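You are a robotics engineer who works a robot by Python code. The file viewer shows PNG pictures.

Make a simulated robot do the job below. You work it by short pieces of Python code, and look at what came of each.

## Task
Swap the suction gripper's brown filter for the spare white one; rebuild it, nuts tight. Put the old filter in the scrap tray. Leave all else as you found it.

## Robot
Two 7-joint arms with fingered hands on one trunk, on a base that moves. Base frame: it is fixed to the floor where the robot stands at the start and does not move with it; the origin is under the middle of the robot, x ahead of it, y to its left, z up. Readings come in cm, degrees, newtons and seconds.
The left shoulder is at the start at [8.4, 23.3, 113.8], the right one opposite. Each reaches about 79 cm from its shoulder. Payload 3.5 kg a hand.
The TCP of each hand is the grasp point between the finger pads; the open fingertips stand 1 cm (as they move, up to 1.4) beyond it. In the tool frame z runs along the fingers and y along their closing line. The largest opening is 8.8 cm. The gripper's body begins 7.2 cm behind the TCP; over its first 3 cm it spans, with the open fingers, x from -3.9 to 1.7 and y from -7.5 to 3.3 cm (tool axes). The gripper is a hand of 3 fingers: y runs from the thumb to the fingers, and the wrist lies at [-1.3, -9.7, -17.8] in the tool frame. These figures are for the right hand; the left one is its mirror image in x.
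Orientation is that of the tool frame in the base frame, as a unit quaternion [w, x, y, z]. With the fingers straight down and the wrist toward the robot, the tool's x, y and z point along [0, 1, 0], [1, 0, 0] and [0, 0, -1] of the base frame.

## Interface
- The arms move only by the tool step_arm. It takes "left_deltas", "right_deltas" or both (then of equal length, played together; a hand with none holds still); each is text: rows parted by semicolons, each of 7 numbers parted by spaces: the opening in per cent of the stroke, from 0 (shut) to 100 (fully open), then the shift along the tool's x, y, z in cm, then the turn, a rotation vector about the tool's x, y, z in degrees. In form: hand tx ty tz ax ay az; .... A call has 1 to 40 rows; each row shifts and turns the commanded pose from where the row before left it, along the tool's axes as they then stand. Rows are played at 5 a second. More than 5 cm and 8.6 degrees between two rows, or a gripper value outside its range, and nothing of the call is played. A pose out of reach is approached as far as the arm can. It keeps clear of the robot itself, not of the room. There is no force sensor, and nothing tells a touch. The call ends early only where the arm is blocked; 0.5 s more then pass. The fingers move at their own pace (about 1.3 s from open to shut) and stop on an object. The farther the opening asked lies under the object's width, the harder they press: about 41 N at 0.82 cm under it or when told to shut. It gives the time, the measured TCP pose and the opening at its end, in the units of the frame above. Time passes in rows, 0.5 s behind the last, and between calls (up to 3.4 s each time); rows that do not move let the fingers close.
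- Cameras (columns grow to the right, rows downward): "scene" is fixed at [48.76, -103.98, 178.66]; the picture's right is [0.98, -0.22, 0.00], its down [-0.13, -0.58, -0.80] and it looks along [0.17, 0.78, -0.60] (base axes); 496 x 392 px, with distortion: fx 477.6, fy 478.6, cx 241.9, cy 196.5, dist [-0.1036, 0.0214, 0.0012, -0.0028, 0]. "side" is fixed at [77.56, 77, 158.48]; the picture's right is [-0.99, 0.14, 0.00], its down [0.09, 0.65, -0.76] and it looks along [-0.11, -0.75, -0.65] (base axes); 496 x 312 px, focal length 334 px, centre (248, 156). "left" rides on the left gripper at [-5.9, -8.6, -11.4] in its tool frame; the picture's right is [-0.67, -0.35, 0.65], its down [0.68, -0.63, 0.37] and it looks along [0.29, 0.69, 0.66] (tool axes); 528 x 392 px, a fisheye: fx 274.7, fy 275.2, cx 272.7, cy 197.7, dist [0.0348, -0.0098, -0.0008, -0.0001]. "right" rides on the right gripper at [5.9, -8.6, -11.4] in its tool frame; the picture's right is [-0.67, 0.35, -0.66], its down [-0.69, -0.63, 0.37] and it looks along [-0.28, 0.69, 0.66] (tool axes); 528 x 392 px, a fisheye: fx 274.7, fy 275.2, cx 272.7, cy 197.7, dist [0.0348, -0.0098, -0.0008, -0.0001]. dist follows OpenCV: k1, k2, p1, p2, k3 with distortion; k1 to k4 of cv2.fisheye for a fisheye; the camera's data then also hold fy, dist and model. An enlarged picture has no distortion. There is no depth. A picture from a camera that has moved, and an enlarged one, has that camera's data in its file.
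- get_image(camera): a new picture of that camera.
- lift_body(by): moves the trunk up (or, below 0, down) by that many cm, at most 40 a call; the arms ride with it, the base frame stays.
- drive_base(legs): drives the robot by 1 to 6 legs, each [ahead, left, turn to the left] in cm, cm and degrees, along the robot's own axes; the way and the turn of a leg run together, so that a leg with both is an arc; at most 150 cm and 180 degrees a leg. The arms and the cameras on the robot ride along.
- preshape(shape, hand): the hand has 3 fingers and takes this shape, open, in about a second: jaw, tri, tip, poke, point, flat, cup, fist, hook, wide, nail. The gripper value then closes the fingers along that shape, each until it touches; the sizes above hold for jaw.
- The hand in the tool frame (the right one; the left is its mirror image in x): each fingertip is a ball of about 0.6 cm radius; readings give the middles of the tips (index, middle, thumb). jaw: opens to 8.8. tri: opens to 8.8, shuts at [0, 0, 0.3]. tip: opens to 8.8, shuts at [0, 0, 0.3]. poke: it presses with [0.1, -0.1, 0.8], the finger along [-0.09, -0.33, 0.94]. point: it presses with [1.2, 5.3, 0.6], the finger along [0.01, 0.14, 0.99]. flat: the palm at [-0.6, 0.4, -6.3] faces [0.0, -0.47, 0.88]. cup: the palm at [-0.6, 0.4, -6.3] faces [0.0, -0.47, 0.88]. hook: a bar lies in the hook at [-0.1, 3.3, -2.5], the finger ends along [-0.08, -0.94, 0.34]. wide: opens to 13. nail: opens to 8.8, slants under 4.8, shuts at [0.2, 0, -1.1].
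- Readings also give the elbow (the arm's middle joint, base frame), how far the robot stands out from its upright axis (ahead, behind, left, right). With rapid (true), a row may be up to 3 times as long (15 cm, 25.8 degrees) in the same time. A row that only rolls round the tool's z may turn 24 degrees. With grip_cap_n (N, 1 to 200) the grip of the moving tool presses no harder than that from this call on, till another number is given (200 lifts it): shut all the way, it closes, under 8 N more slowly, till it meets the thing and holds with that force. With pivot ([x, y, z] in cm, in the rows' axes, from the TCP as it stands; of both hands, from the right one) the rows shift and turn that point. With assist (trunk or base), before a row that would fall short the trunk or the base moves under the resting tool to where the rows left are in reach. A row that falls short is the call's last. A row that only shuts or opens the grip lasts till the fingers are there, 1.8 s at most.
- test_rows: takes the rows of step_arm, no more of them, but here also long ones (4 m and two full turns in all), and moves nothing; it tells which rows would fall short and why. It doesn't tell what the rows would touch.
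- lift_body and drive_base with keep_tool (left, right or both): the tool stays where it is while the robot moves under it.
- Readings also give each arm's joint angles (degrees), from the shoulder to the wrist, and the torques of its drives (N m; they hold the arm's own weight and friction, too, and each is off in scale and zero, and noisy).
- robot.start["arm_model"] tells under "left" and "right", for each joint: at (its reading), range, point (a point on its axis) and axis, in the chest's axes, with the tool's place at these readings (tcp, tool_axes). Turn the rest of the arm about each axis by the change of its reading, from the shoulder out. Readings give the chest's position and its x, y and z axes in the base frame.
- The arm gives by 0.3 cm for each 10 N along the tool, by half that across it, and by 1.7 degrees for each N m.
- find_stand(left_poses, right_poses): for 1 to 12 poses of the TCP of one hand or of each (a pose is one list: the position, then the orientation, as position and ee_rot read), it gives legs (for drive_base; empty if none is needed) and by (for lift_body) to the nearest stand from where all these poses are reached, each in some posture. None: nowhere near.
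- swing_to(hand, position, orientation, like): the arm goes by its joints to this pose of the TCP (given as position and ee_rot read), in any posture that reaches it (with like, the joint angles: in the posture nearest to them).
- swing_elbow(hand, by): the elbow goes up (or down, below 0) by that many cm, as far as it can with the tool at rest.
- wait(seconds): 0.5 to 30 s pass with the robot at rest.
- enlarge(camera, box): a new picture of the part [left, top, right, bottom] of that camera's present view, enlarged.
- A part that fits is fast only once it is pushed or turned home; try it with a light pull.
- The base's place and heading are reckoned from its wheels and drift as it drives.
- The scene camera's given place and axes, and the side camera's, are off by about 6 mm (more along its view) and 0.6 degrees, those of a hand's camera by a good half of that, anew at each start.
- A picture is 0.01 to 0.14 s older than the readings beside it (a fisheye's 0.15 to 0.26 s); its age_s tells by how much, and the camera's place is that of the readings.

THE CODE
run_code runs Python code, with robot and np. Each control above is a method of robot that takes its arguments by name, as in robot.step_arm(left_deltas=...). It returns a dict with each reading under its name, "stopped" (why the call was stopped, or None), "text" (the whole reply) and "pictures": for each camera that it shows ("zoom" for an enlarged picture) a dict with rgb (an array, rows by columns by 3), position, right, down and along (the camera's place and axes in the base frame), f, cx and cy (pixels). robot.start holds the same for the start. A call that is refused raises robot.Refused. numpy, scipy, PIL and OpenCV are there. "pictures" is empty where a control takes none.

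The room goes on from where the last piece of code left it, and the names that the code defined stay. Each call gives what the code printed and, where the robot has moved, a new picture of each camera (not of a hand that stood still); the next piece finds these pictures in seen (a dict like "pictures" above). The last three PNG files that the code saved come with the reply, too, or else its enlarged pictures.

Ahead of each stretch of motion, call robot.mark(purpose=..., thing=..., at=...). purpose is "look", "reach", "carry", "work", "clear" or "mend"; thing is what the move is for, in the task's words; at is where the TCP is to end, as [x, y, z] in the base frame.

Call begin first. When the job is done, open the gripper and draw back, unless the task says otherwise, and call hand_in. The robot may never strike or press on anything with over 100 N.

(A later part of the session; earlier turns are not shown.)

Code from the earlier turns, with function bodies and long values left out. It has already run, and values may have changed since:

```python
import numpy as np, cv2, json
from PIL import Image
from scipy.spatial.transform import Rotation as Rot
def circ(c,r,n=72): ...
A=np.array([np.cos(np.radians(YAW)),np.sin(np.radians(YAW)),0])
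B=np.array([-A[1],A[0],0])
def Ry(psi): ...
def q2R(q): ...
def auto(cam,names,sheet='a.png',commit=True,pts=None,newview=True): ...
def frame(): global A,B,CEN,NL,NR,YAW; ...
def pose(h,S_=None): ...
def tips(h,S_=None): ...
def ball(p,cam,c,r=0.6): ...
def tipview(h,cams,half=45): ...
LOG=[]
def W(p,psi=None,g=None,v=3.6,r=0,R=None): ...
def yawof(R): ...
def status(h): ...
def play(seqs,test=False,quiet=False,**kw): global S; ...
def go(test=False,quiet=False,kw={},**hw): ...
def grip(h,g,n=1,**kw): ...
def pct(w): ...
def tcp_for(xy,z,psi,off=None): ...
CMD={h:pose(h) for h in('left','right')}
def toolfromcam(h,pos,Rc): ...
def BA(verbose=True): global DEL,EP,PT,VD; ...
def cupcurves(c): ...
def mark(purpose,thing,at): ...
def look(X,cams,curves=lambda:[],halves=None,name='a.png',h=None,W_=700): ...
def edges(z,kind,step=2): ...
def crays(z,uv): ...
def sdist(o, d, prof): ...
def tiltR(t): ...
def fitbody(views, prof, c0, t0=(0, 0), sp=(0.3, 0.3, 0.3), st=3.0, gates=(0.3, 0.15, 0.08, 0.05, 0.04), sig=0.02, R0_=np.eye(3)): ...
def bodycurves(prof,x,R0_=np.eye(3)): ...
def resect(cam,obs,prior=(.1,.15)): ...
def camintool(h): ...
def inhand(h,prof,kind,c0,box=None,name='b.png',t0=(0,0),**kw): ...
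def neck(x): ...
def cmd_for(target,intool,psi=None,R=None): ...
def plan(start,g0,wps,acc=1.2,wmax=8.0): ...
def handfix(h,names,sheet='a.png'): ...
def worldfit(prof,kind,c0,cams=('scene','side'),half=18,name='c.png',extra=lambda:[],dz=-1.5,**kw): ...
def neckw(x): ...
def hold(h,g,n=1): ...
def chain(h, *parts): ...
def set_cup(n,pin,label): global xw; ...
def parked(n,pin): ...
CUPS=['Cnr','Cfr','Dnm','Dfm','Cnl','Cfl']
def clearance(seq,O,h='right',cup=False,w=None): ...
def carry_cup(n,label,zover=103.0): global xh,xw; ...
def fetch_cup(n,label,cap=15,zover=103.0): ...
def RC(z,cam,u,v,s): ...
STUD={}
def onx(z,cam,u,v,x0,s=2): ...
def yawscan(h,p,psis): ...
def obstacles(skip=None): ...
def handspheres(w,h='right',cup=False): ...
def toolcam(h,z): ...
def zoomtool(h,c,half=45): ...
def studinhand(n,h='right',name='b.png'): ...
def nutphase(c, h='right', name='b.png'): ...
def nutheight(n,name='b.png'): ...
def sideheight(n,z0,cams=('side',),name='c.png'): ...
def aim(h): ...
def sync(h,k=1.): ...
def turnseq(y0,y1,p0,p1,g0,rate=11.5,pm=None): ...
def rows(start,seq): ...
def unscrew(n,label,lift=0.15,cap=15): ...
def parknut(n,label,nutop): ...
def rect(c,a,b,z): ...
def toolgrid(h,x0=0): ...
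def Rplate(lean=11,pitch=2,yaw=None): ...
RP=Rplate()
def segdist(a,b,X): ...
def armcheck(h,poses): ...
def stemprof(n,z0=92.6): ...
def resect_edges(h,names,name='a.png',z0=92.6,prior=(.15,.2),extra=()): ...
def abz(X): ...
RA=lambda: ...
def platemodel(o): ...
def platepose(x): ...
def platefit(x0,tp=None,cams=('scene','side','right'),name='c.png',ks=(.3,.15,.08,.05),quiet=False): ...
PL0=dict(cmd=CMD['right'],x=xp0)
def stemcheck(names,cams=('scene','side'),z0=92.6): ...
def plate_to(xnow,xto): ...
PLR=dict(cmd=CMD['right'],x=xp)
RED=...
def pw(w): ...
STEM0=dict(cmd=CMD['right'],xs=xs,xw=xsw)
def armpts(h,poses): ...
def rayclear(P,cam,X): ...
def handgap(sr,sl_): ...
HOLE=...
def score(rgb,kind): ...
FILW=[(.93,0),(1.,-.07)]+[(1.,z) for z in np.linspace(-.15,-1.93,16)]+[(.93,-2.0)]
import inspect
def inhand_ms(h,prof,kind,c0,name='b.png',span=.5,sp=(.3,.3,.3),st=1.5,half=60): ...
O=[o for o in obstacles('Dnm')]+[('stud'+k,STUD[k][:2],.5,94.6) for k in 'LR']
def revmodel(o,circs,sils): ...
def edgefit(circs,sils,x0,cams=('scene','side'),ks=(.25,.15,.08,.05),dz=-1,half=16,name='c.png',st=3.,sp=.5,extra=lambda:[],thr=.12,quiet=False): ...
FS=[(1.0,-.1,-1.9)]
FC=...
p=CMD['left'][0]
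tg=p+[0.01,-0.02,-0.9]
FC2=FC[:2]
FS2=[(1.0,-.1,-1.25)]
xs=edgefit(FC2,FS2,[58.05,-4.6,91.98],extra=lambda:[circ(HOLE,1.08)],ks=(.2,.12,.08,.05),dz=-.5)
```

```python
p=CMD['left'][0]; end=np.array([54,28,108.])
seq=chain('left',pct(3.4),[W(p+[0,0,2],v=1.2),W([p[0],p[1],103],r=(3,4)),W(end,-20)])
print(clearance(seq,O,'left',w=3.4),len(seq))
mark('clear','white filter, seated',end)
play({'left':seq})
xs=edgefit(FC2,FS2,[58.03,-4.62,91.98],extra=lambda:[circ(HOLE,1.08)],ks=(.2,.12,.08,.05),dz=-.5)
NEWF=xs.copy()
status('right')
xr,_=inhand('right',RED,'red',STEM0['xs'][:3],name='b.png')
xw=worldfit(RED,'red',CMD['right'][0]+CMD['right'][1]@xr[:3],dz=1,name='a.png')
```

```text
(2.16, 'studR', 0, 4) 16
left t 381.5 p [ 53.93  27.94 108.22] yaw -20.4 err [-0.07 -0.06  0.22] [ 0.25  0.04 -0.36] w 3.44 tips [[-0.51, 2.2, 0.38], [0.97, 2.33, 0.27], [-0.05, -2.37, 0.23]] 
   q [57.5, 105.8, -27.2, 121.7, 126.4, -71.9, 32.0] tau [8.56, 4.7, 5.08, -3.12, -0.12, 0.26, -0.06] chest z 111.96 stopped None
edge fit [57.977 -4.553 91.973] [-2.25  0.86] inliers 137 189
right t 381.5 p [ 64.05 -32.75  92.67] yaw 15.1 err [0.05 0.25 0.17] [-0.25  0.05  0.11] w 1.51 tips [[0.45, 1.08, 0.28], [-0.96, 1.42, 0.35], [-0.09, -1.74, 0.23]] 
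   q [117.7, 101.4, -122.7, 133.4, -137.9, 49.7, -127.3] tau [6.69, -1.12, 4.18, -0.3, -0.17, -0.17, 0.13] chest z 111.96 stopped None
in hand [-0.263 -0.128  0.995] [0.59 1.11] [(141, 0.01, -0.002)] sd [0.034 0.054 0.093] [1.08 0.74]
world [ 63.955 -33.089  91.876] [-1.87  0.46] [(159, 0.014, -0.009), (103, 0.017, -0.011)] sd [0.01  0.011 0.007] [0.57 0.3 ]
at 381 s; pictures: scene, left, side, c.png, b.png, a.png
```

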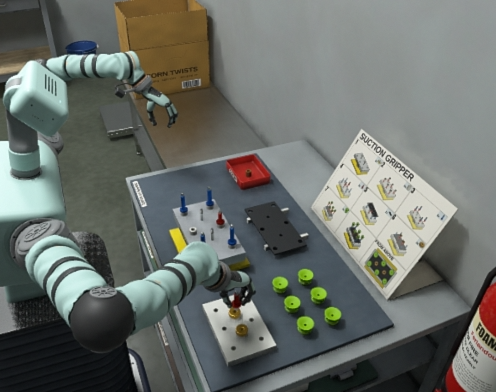

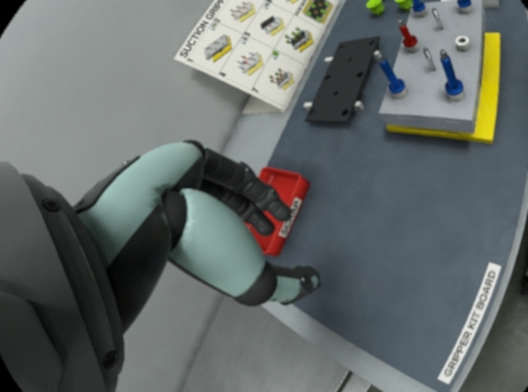

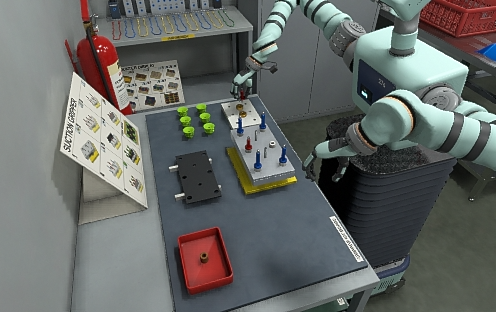

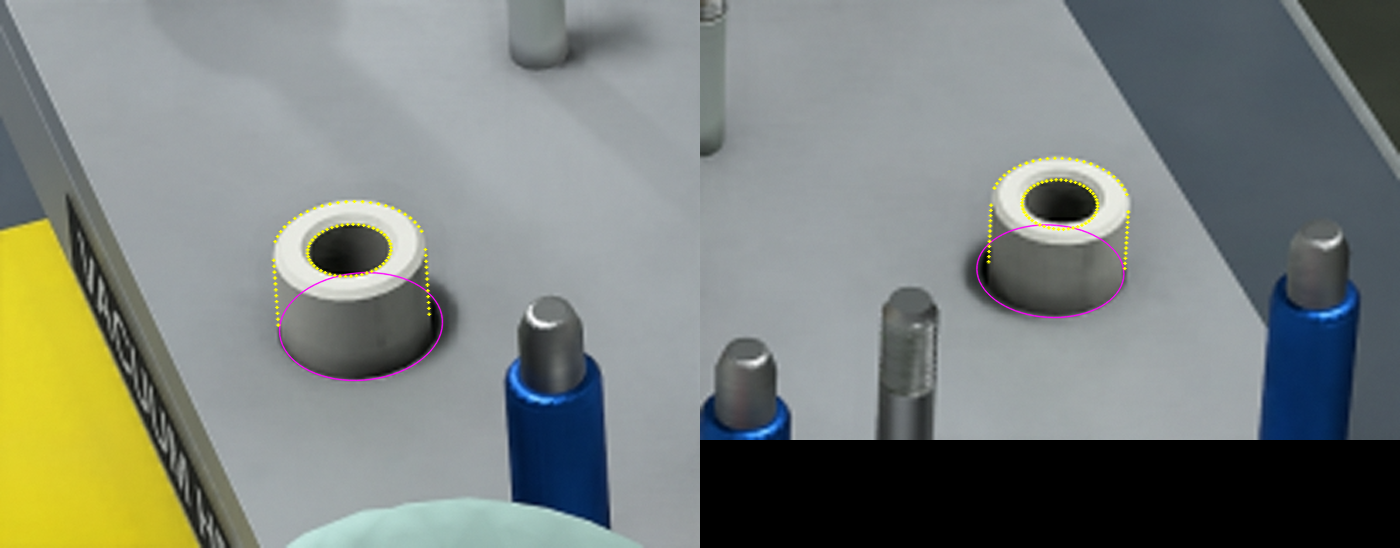

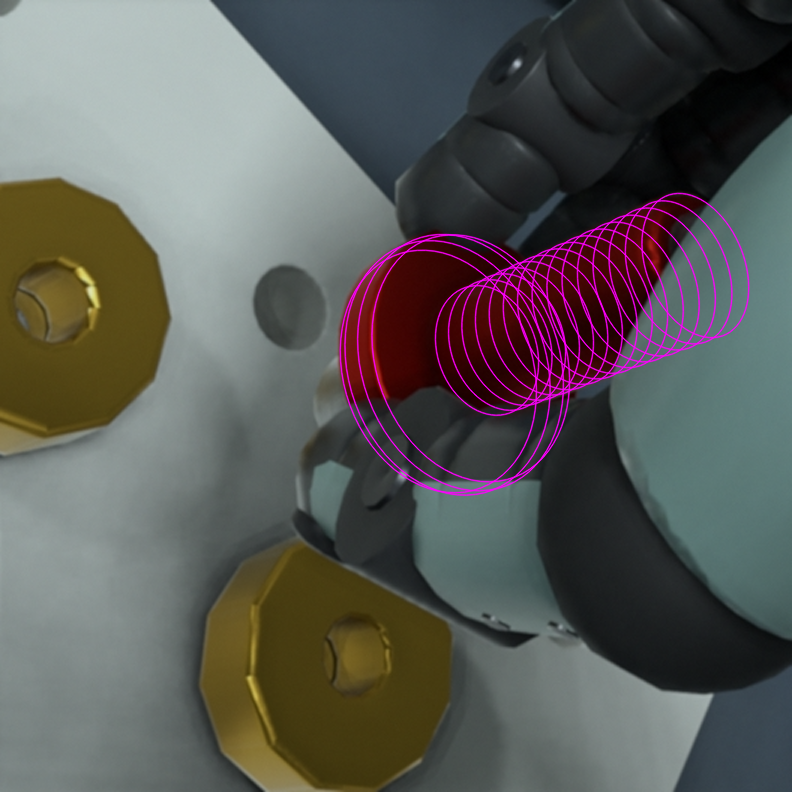

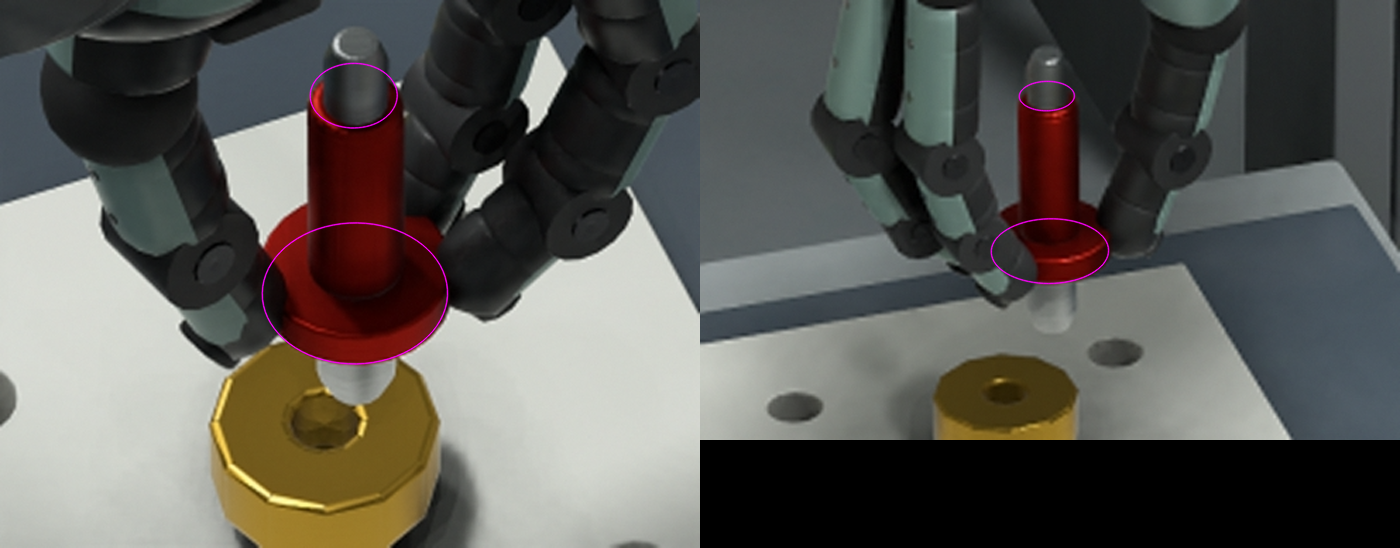

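```python
FC_=np.array([57.99,-4.59,91.98]); off=np.array([-.15,-.2,.65])
tgR=FC_+[0,0,2.3]-Ry(-10)@off-[0,-.05,0]
seq=plan(CMD['right'],0,[W([62.8,-27,102.8],8,r=(6,5)),W([tgR[0],tgR[1],102.8],-10,r=(3.5,3.5),v=3.2),W(tgR,-10,v=2.2)])
print(clearance(seq,O,'right',w=2.4),len(seq),tgR)
fb=np.array([s[0]+s[1]@[-.2,-.2,2.3] for s in seq]); print(min(max(np.linalg.norm(f[:2]-o[1])-o[2]-1,f[2]-o[3]) for f in fb for o in O))
play({'right':seq},test=True)
mark('carry','red stem back into the new filter',tgR-[0,0,2.3])
play({'right':seq})
xr,_=inhand('right',RED,'red',xr[:3],name='b.png')
xw=worldfit(RED,'red',FC_+[0,0,2.3],dz=0,name='a.png',extra=lambda:[circ(FC_,.6)])
print('spigot tip - bore',xw[:3]+tiltR(xw[3:])@[0,0,-1.6]-FC_)
```

```text
(2.2, 'studR', 15, 7) 16 [58.213 -4.427 94.93 ]
2.2579788289261984
16 rows: every row is in reach
right fingertips at the last pose, as now bent (base frame): [[59.4, -4.1, 94.6], [59.4, -5.5, 94.6], [56.5, -4.2, 94.7]]
right t 385.5 p [58.3  -4.15 94.98] yaw -9.5 err [0.087 0.277 0.05 ] [0.12 0.4  0.51] w 1.6 tips [[0.45, 1.19, 0.28], [-0.96, 1.42, 0.35], [-0.02, -1.68, 0.24]] 
   q [127.0, 35.6, -105.4, 121.1, -132.9, 92.3, -75.0] tau [10.58, 6.46, 3.8, -1.75, -0.27, 0.18, 0.13] chest z 112.29 stopped None
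in hand [-0.443 -0.024  1.286] [5.93 0.93] [(139, 0.015, -0.002)] sd [0.035 0.052 0.077] [0.94 0.58]
world [57.984 -4.466 94.263] [-2.54  3.52] [(145, 0.015, -0.007), (124, 0.016, -0.009)] sd [0.011 0.014 0.007] [0.63 0.29]
spigot tip - bore [-0.104  0.053  0.688]
at 386 s; pictures: scene, right, side, b.png, a.png
```

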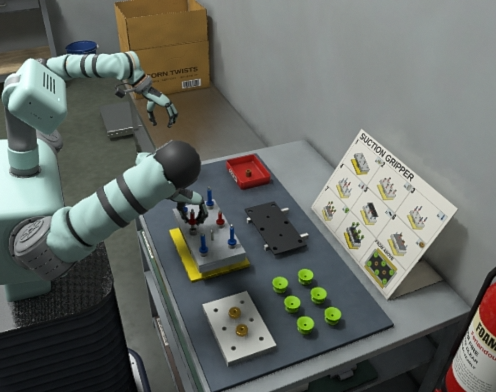

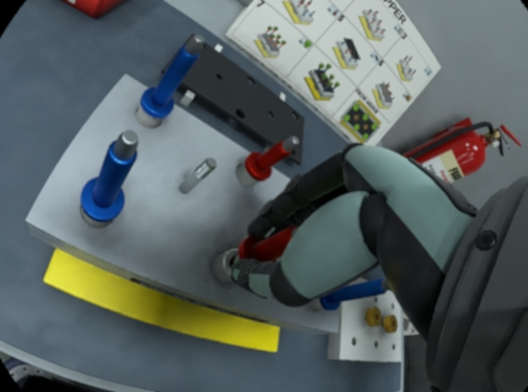

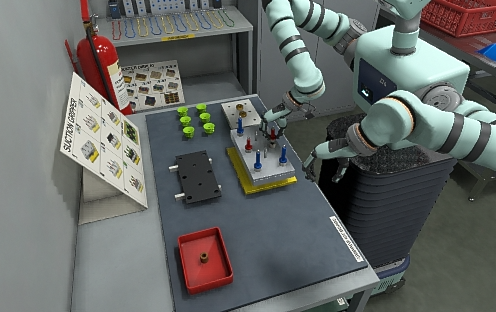

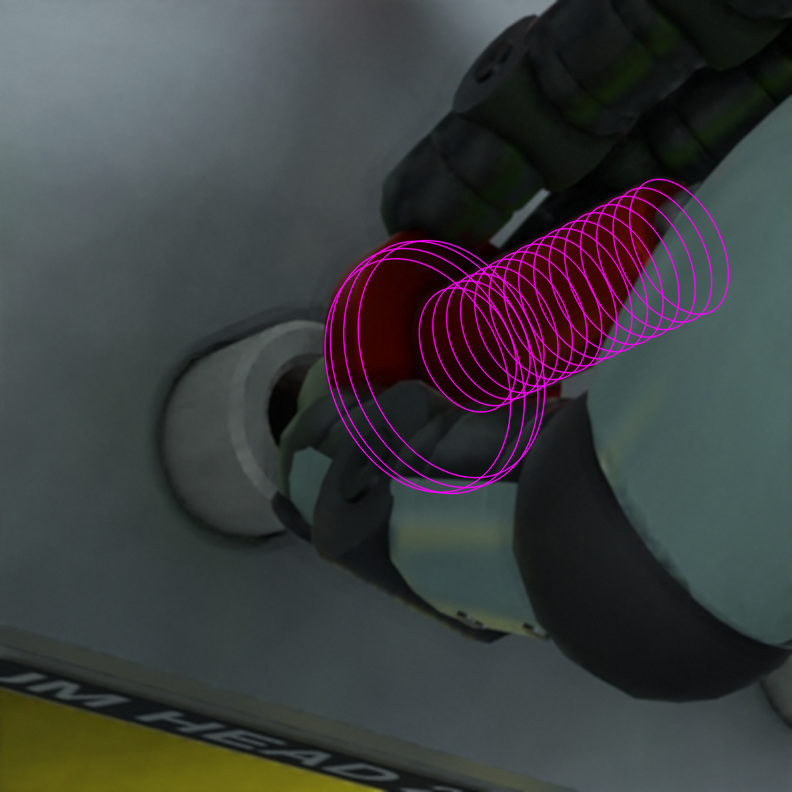

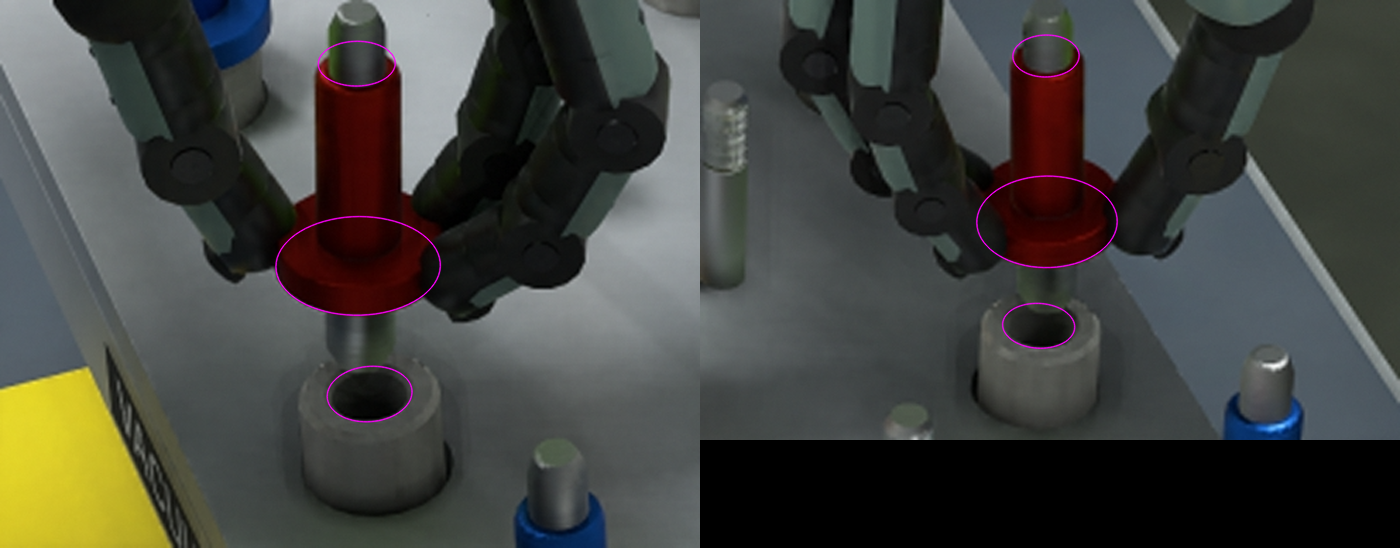

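```python
def bodyto(h,x,c1,k=1.):
    Q=Rot.from_rotvec(-k*Rot.from_matrix(tiltR(x[3:])).as_rotvec()).as_matrix(); p,R=CMD[h]; return np.array(c1)+Q@(p-x[:3]),Q@R
p1,R1=bodyto('right',xw,[58.01,-4.6,93.75],.9)
go(right=[W(p1,R=R1,v=.5)])
xw=worldfit(RED,'red',[58.01,-4.6,93.75],dz=0,name='a.png',extra=lambda:[circ(FC_,.6)])
print('spigot tip - bore',xw[:3]+tiltR(xw[3:])@[0,0,-1.6]-FC_)
```

```text
right t 387.3 p [58.33 -4.54 94.38] yaw -9.5 err [ 0.128  0.047 -0.049] [-0.34  0.46  0.51] w 1.54 tips [[0.45, 1.19, 0.28], [-0.96, 1.42, 0.35], [-0.15, -1.65, 0.27]] 
   q [126.9, 35.5, -106.8, 123.9, -138.0, 92.7, -69.9] tau [10.29, 5.47, 3.56, -1.91, -0.36, 0.29, 0.15] chest z 112.29 stopped None
world [58.002 -4.811 93.704] [ 0.01 -0.75] [(131, 0.017, -0.01), (117, 0.015, -0.007)] sd [0.012 0.013 0.007] [0.6 0.3]
spigot tip - bore [ 0.033 -0.22   0.124]
at 387 s; pictures: scene, right, side, a.png
```

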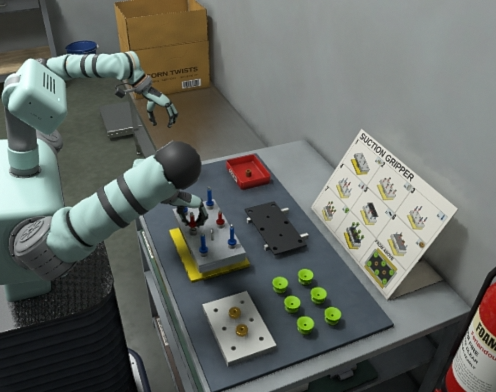

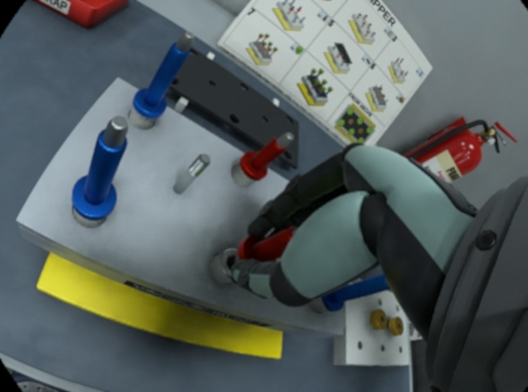

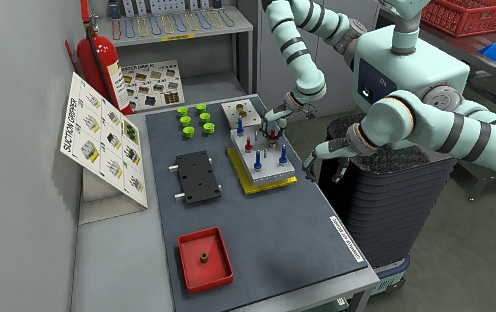

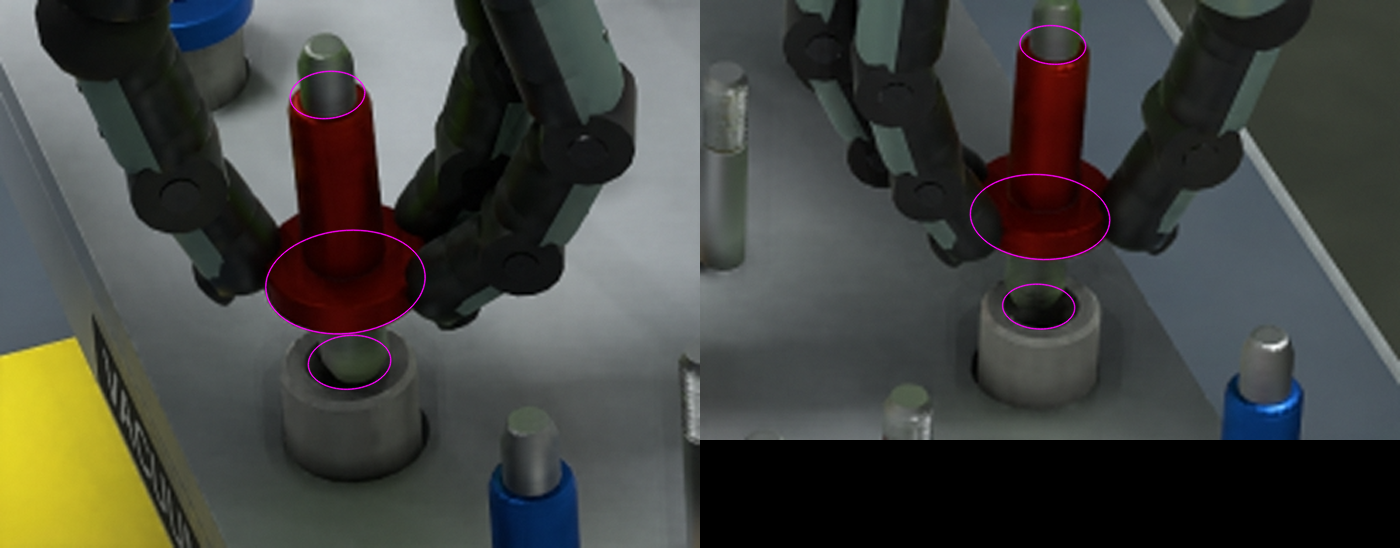

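```python
p,R=CMD['right']
go(right=[W(p+[0,.19,-.2],v=.35,r=.1),W(p+[0,.19,-.9],v=.4)])
xw=worldfit(RED,'red',[58.01,-4.62,92.8],dz=0,name='a.png',extra=lambda:[circ(HOLE,1.08)])
print('spigot tip - bore',xw[:3]+tiltR(xw[3:])@[0,0,-1.6]-FC_)
```

```text
right t 388.1 p [58.11 -4.47 93.48] yaw -9.7 err [-0.092 -0.073 -0.049] [-0.41  0.55  0.34] w 1.48 tips [[0.51, 1.15, 0.43], [-0.96, 1.42, 0.35], [-0.03, -1.66, 0.16]] 
   q [125.9, 34.4, -107.5, 123.6, -139.2, 92.7, -68.7] tau [10.62, 5.71, 3.71, -1.62, -0.31, 0.22, 0.14] chest z 112.29 stopped None
world [57.908 -4.689 92.704] [-2.02  0.17] [(135, 0.015, -0.009), (129, 0.015, -0.011)] sd [0.012 0.014 0.007] [0.66 0.31]
spigot tip - bore [-0.087 -0.156 -0.875]
at 388 s; pictures: scene, right, side, a.png
```

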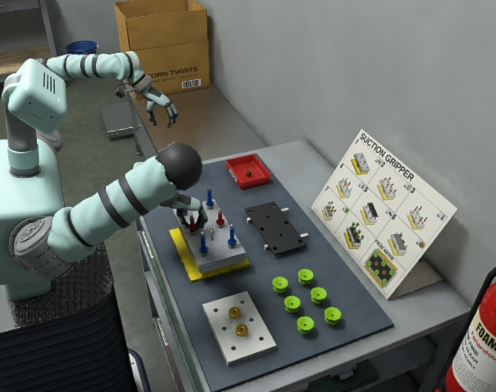

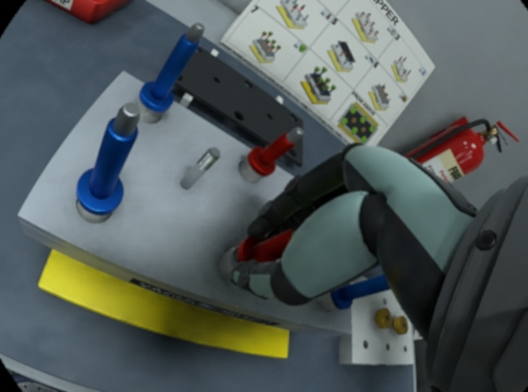

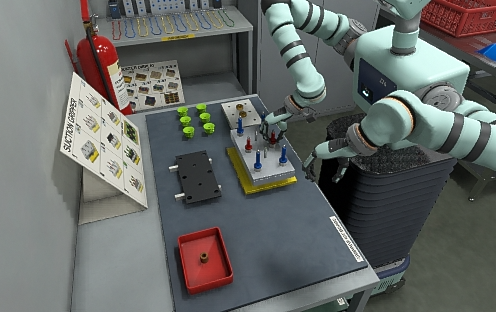

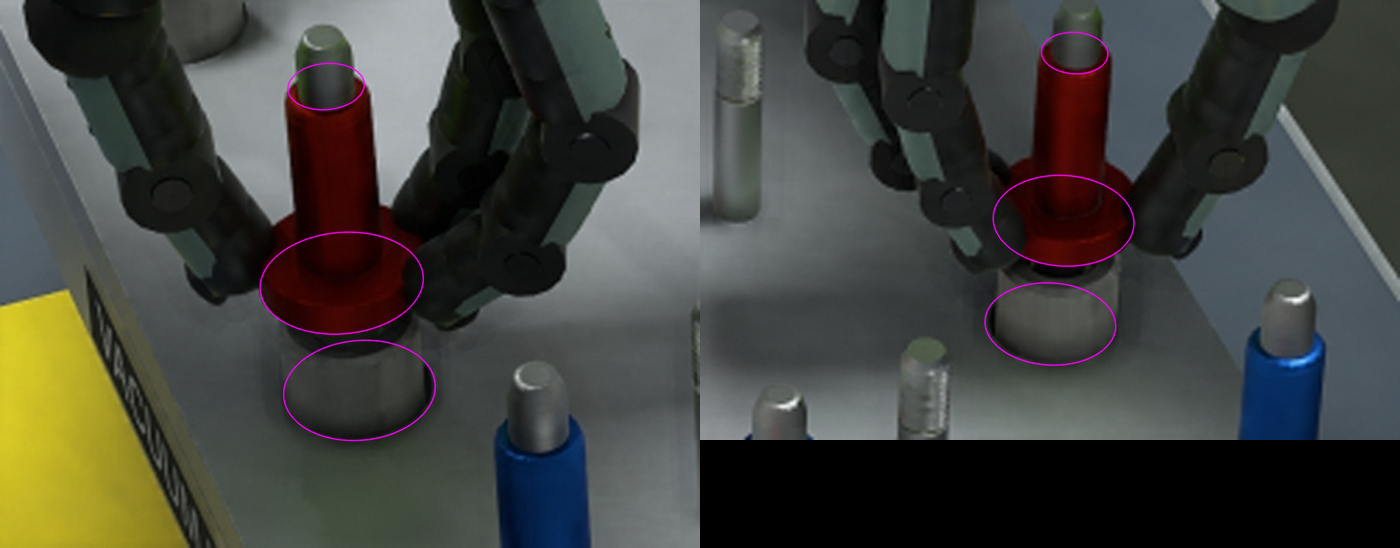

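```python
p,R=CMD['right']
go(right=[W(p+[.11,.06,-.3],v=.35,r=.1),W(p+[.12,.06,-.8],v=.35)])
xw=worldfit(RED,'red',[58.03,-4.62,92.0],dz=.5,name='a.png',extra=lambda:[circ(HOLE,1.08)])
print(PLR); print(PL0); print(RP)
```

```text
right t 389.1 p [58.32 -4.24 92.73] yaw -9.6 err [-0.002  0.097  0.001] [-0.42  0.39  0.42] w 1.48 tips [[0.51, 1.15, 0.43], [-0.96, 1.42, 0.35], [-0.03, -1.66, 0.16]] 
   q [125.0, 33.5, -108.1, 122.9, -140.1, 92.4, -68.0] tau [9.87, 4.98, 3.57, -1.45, -0.06, 0.05, 0.1] chest z 112.29 stopped None
world [58.044 -4.537 91.986] [-1.07  0.47] [(121, 0.016, -0.009), (123, 0.015, -0.009)] sd [0.011 0.013 0.007] [0.6 0.3]
{'cmd': (array([81.955,  0.432, 84.576]), array([[-0.158,  0.987,  0.012],
       [ 0.957,  0.156, -0.243],
       [-0.242, -0.027, -0.97 ]])), 'x': array([20.973, -0.106, 85.289, -0.053,  0.154,  0.061])}
{'cmd': (array([61.08 , -3.011, 92.12 ]), array([[-0.158,  0.987, -0.004],
       [ 0.969,  0.154, -0.194],
       [-0.191, -0.034, -0.981]])), 'x': array([-0.07 , -0.058, 93.083, -0.11 ,  0.163,  0.198])}
[[-0.158  0.987 -0.004]
 [ 0.969  0.154 -0.194]
 [-0.191 -0.034 -0.981]]
at 389 s; pictures: scene, right, side, a.png
```

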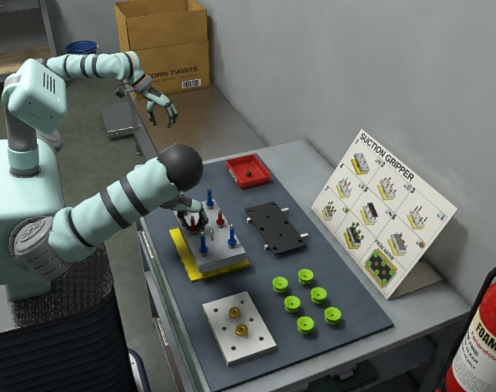

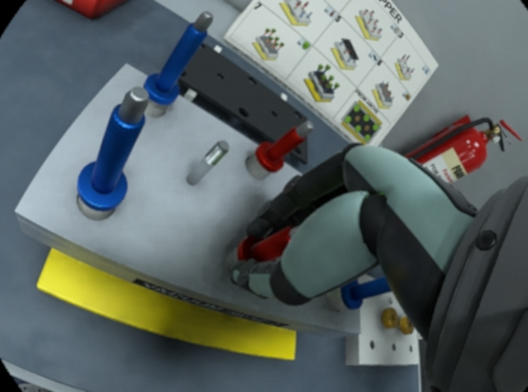

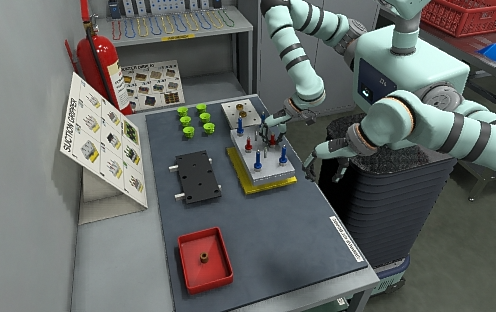

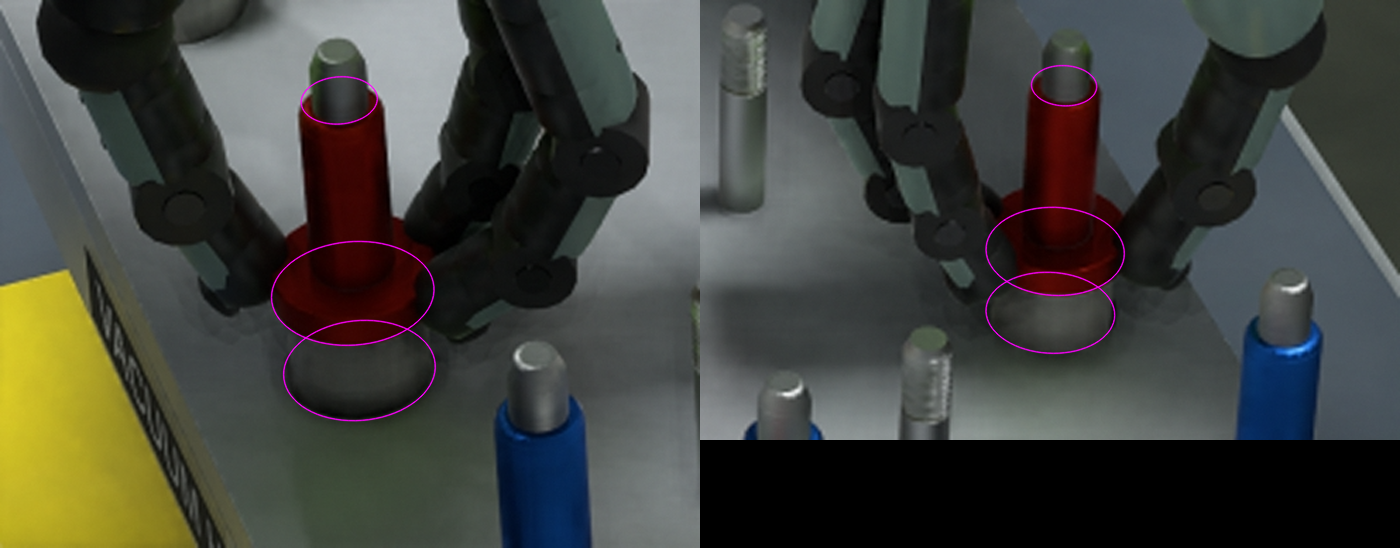

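```python
xp=platefit(PLR['x'].copy(),cams=('scene','side'),name='a.png')
for i,l in enumerate(LOG):
    if l.get('right_width',0)>6.5 or (i>0 and LOG[i-1].get('right_width',0)>6.5):
        R=q2R(l['right_ee_rot']); print(i,l['time_s'],np.array(l['right_position']),l['right_width'],R[:,2].round(3),'yaw %.1f'%yawof(R),l['right_fingertips'],l['right_joint angles'])
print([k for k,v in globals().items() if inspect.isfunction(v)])
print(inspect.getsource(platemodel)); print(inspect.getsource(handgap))
```

```text
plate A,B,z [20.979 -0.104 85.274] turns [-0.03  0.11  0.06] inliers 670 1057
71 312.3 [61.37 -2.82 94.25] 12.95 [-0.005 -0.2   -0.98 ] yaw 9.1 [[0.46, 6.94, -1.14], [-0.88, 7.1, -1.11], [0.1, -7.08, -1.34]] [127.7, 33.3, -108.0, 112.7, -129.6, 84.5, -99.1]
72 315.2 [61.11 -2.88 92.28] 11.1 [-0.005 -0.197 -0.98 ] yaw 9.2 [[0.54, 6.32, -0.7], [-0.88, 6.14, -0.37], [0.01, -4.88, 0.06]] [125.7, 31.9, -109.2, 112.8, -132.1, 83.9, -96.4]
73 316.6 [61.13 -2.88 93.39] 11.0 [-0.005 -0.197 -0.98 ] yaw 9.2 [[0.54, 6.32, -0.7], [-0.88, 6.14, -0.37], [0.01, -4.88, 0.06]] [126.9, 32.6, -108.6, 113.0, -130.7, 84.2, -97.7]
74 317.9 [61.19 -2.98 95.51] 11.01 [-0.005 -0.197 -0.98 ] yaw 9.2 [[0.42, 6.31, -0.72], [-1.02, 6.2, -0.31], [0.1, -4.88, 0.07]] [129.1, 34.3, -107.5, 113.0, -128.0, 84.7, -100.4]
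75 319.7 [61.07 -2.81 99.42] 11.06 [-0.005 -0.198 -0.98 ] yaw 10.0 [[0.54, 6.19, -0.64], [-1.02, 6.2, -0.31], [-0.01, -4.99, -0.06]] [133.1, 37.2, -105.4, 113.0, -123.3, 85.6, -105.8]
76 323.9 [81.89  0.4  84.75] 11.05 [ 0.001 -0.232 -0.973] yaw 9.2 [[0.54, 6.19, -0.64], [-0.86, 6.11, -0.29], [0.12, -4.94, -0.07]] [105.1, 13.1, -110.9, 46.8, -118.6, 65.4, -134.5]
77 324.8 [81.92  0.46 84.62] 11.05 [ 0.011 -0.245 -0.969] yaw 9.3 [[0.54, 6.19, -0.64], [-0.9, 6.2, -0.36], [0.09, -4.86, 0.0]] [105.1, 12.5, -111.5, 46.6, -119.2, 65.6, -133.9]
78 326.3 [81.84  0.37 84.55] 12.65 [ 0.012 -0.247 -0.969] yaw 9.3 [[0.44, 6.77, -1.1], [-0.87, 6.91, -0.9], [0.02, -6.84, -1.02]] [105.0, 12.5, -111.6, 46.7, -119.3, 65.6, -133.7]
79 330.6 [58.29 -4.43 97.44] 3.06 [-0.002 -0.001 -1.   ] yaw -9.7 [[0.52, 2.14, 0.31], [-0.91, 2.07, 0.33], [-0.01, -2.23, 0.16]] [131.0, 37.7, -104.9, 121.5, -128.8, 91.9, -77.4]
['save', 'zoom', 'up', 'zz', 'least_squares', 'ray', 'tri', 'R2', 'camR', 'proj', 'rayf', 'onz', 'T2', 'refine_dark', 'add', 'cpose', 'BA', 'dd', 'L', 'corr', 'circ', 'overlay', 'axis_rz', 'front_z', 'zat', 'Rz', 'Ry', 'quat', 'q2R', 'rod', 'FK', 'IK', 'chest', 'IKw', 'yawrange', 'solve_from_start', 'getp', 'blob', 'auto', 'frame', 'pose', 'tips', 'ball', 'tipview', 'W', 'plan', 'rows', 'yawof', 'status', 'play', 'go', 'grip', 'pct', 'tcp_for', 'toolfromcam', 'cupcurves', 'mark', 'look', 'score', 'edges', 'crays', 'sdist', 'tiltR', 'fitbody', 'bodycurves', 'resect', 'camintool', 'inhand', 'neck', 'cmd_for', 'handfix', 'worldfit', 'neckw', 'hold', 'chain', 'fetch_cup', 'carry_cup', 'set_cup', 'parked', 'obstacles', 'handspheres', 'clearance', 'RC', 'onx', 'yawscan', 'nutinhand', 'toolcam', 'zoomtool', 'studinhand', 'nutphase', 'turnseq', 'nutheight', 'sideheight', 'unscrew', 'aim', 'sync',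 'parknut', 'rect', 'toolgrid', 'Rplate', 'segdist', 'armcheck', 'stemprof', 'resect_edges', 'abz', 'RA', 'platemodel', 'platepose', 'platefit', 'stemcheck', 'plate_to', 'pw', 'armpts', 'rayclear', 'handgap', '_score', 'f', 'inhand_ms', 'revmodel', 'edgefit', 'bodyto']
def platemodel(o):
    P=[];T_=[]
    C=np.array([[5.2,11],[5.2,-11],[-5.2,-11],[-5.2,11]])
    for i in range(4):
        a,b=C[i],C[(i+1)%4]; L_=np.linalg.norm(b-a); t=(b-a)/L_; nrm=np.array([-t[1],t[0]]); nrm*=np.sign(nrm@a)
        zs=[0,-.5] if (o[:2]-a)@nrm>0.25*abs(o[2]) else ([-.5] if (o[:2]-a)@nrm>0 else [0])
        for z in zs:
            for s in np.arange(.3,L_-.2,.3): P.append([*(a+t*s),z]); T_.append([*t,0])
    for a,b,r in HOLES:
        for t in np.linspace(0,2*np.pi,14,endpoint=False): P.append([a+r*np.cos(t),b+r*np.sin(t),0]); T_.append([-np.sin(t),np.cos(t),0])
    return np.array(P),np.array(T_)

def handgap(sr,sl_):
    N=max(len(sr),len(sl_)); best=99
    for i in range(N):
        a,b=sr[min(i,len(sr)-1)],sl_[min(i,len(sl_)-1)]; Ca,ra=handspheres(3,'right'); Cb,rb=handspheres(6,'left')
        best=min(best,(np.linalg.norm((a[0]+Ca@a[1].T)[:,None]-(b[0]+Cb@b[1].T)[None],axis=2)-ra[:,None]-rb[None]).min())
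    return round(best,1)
at 389 s; pictures: a.png
```

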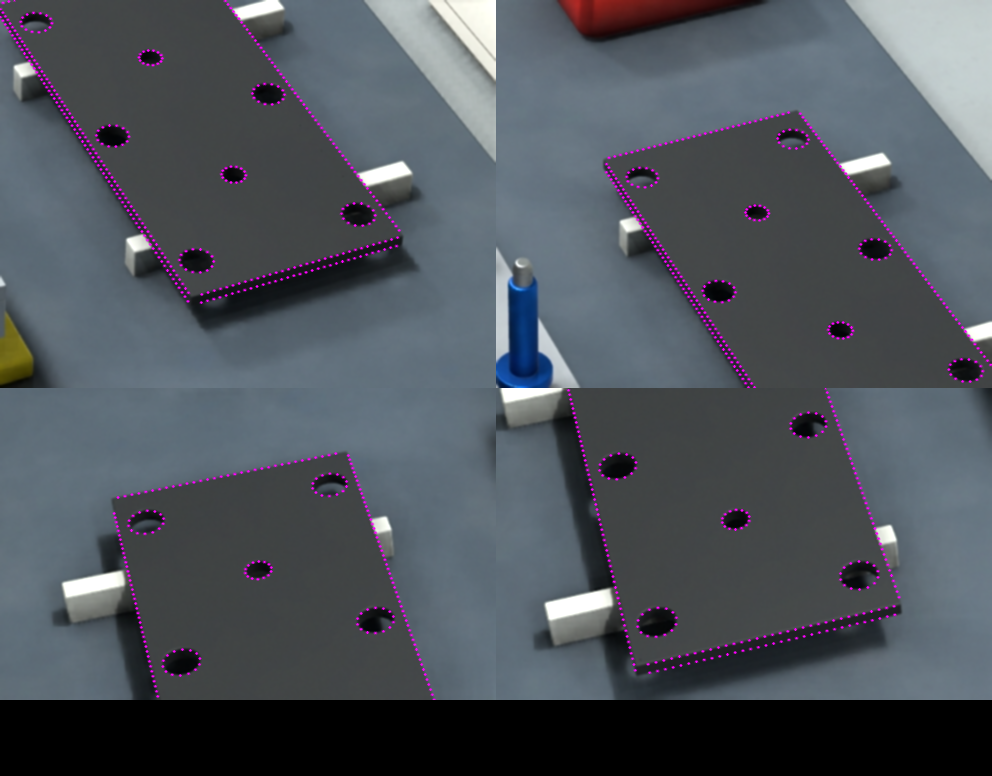

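```python
p,R=CMD['right']
tgP=PL0['cmd'][0]+platepose(xp)[0]-platepose(PL0['x'])[0]+[0,0,.04]; hov=tgP+.35*A+[0,0,2.0]
seq=chain('right',pw(3.8),[W(p+[0,0,3.],v=1.3),W([p[0],p[1],101.5],psi=-6,r=(2.5,5)),W([hov[0]-1,hov[1],101.0],R=RP,g=100,r=(7,9)),W(hov+[0,0,3],R=RP,r=2),W(hov,v=1.6)])
O2=obstacles()+[('stud'+k,STUD[k][:2],.5,94.6) for k in 'LR']
print(tgP,len(seq))
for s in seq:
    C,r=handspheres(max(s[2]*.13,3.8),'right'); X=s[0]+C@s[1].T; best=(99,)
    for n,xy,R_,zt in O2:
        dr=np.linalg.norm(X[:,:2]-xy,axis=1)-R_; dz=X[:,2]-zt; d=np.where((dr>0)&(dz>0),np.hypot(dr,dz),np.maximum(dr,dz))-r
        if d.min()<best[0]: best=(round(float(d.min()),2),n,int(d.argmin()))
    print(s[0].round(1),round(s[2]),best)
play({'right':seq},test=True)
```

```text
[81.862  0.336 84.35 ] 18
[58.3 -4.3 92.7] 29 (1.12, 'Dnm stem', 2)
[58.3 -4.3 93.7] 29 (1.12, 'Dnm stem', 2)
[58.3 -4.3 94.9] 29 (1.12, 'Dnm stem', 2)
[58.3 -4.3 96.3] 29 (1.14, 'Dnm stem', 2)
[58.3 -4.3 98.5] 29 (1.9, 'Dnm barb', 2)
[ 59.9  -4.  101. ] 31 (3.62, 'Dnm barb', 2)
[ 63.2  -3.3 101.4] 44 (3.88, 'Dfm barb', 0)
[ 66.6  -2.6 101.3] 55 (4.97, 'Dfm barb', 2)
[ 69.9  -1.9 101.2] 65 (4.0, 'Dfm barb', 2)
[ 73.3  -1.2 101.2] 76 (4.27, 'Dfm barb', 2)
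[ 76.6  -0.6 100.9] 87 (5.54, 'Dfm barb', 2)
[79.7  0.1 99.5] 100 (6.61, 'Dfm barb', 2)
[81.5  0.4 96.6] 100 (7.61, 'Dfm stem', 2)
[81.9  0.4 93.2] 100 (6.91, 'Cfl barb', 14)
[82.1  0.4 90.5] 100 (5.88, 'Cfl barb', 14)
[82.2  0.4 88.8] 100 (5.56, 'Cfl stem', 14)
[82.2  0.4 87.2] 100 (5.37, 'Cfl stem', 14)
[82.2  0.4 86.4] 100 (5.37, 'Cfl stem', 14)
18 rows: every row is in reach
right fingertips at the last pose, as now bent (base frame): [[83.2, 1.1, 85.7], [83.6, -0.2, 86.0], [80.5, 0.2, 86.1]]
at 389 s; pictures: scene, side
```

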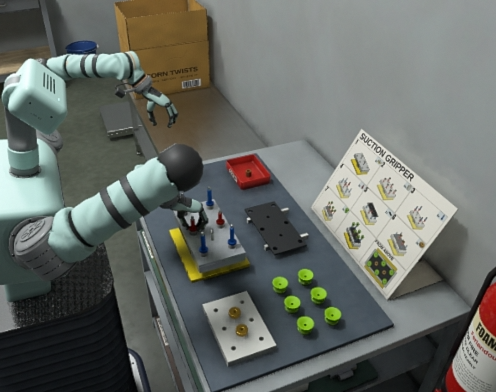

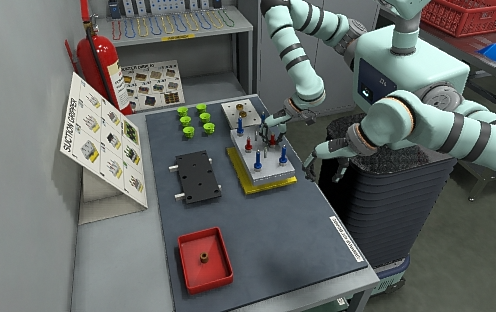

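```python
mark('clear','red stem, seated',p+[0,0,6]); play({'right':seq[:1]},quiet=True)
mark('reach','black plate',tgP); play({'right':seq[1:]})
xw=worldfit(RED,'red',[58.03,-4.62,92.0],dz=.5,name='c.png',extra=lambda:[circ(HOLE,1.08)])
xp=platefit(xp.copy(),cams=('scene','side'),name=None)
T_=tips('right'); print([((t-platepose(xp)[0])@A,(t-platepose(xp)[0])@B,t[2]) for t in T_])
Image.fromarray(tipview('right',['scene','side'])).save('a.png')
```

```text
right t 395.1 p [82.27  0.39 86.22] yaw 8.8 err [ 0.063 -0.002 -0.13 ] [-0.09  0.19 -0.05] w 12.97 tips [[0.54, 7.06, -1.21], [-0.91, 7.09, -1.1], [-0.02, -7.08, -1.34]] 
   q [105.4, 14.4, -109.5, 46.9, -117.1, 64.6, -135.1] tau [14.5, 6.95, 2.96, -3.28, -0.17, -0.2, 0.14] chest z 112.29 stopped None
world [58.072 -4.509 91.987] [-0.45  0.46] [(192, 0.016, -0.003), (135, 0.014, -0.002)] sd [0.008 0.012 0.007] [0.61 0.27]
plate A,B,z [20.978 -0.104 85.272] turns [-0.04  0.11  0.03] inliers 494 979
[(np.float64(6.8493480908198485), np.float64(1.8481184442386998), np.float64(87.03643242351365)), (np.float64(6.874777614110963), np.float64(0.40373577288746554), np.float64(87.20558335624966)), (np.float64(-7.275268383102351), np.float64(1.4309032471515426), np.float64(87.8053543596846))]
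at 395 s; pictures: scene, right, side, c.png, a.png
```

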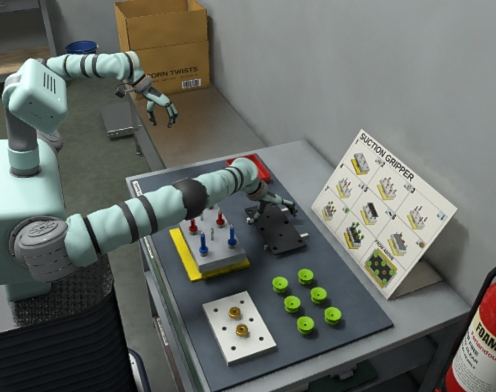

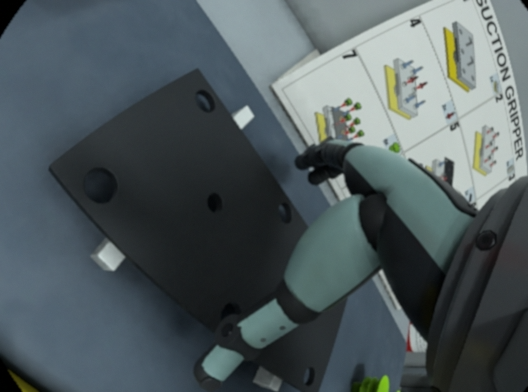

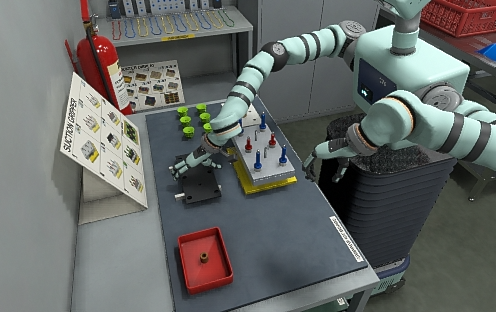

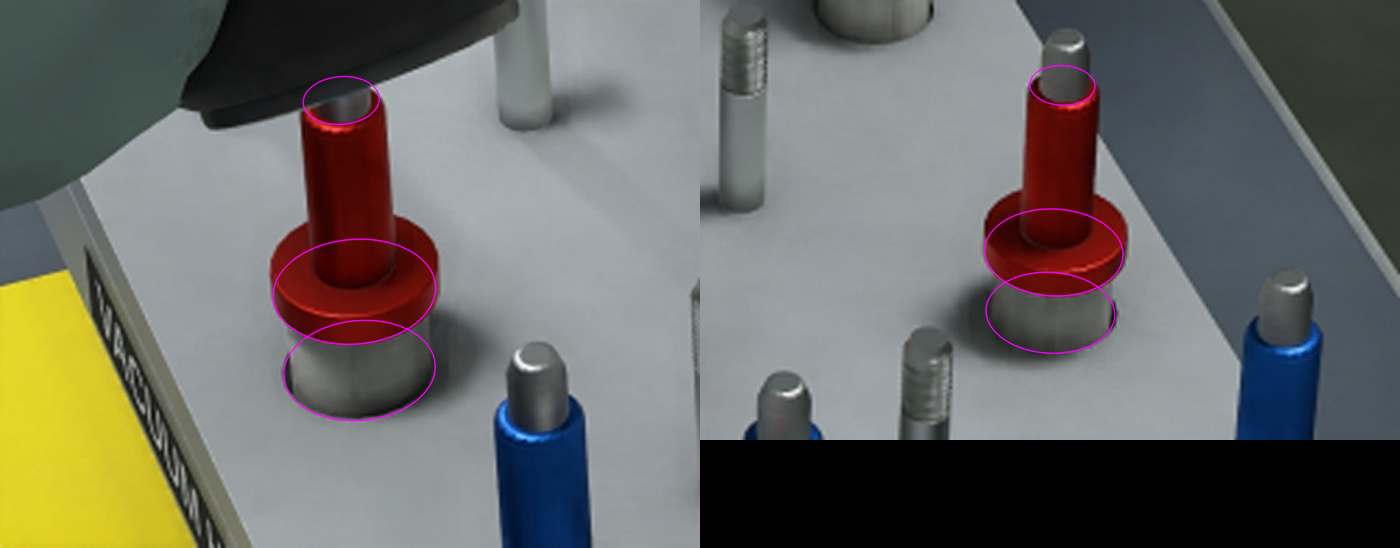

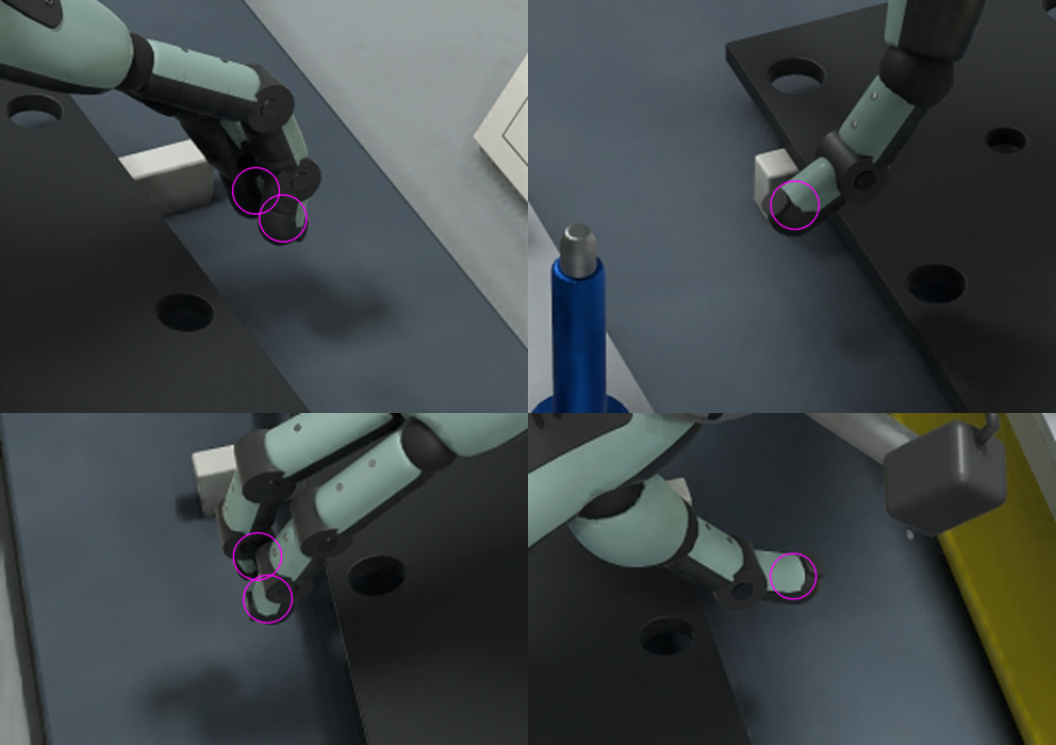

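```python
seq=chain('right',[W(tgP+.3*A+[0,0,.5],v=1.,r=.4),W(tgP+.05*A,v=.6)],60.)
play({'right':seq},grip_cap_n=25)
xp2=platefit(xp.copy(),cams=('scene','side'),name='a.png')
Image.fromarray(tipview('right',['scene','side'])).save('b.png')
stemcheck(CUPS)
```

```text
right t 397.5 p [81.95  0.49 84.55] yaw 9.2 err [0.039 0.146 0.2  ] [0.07 0.23 0.27] w 10.12 tips [[0.54, 5.54, -0.23], [-0.87, 5.32, 0.14], [-0.01, -5.65, -0.23]] 
   q [103.8, 13.5, -110.1, 46.6, -118.2, 63.2, -133.0] tau [11.79, 5.31, 2.27, -0.59, 0.71, 0.57, 0.13] chest z 112.29 stopped None
plate A,B,z [20.967 -0.257 85.229] turns [-0.07  1.08 -0.56] inliers 162 569
Cnr [ 0.02  0.05 -0.21] [ 2.3 -0.4] | Cfr [ 0.02 -0.1  -0.2 ] [-1.1  0.3] | Dnm [ 0.03  0.21 -0.17] [ 0.3 -0.7] | Dfm [-0.05 -0.1  -0.23] [-0.2 -0.1] | Cnl [-0.03 -0.14 -0.26] [ 0.2 -0.2] | Cfl [-0.02 -0.1  -0.26] [-0.2 -0.1] |
at 397 s; pictures: scene, right, side, a.png, b.png
```

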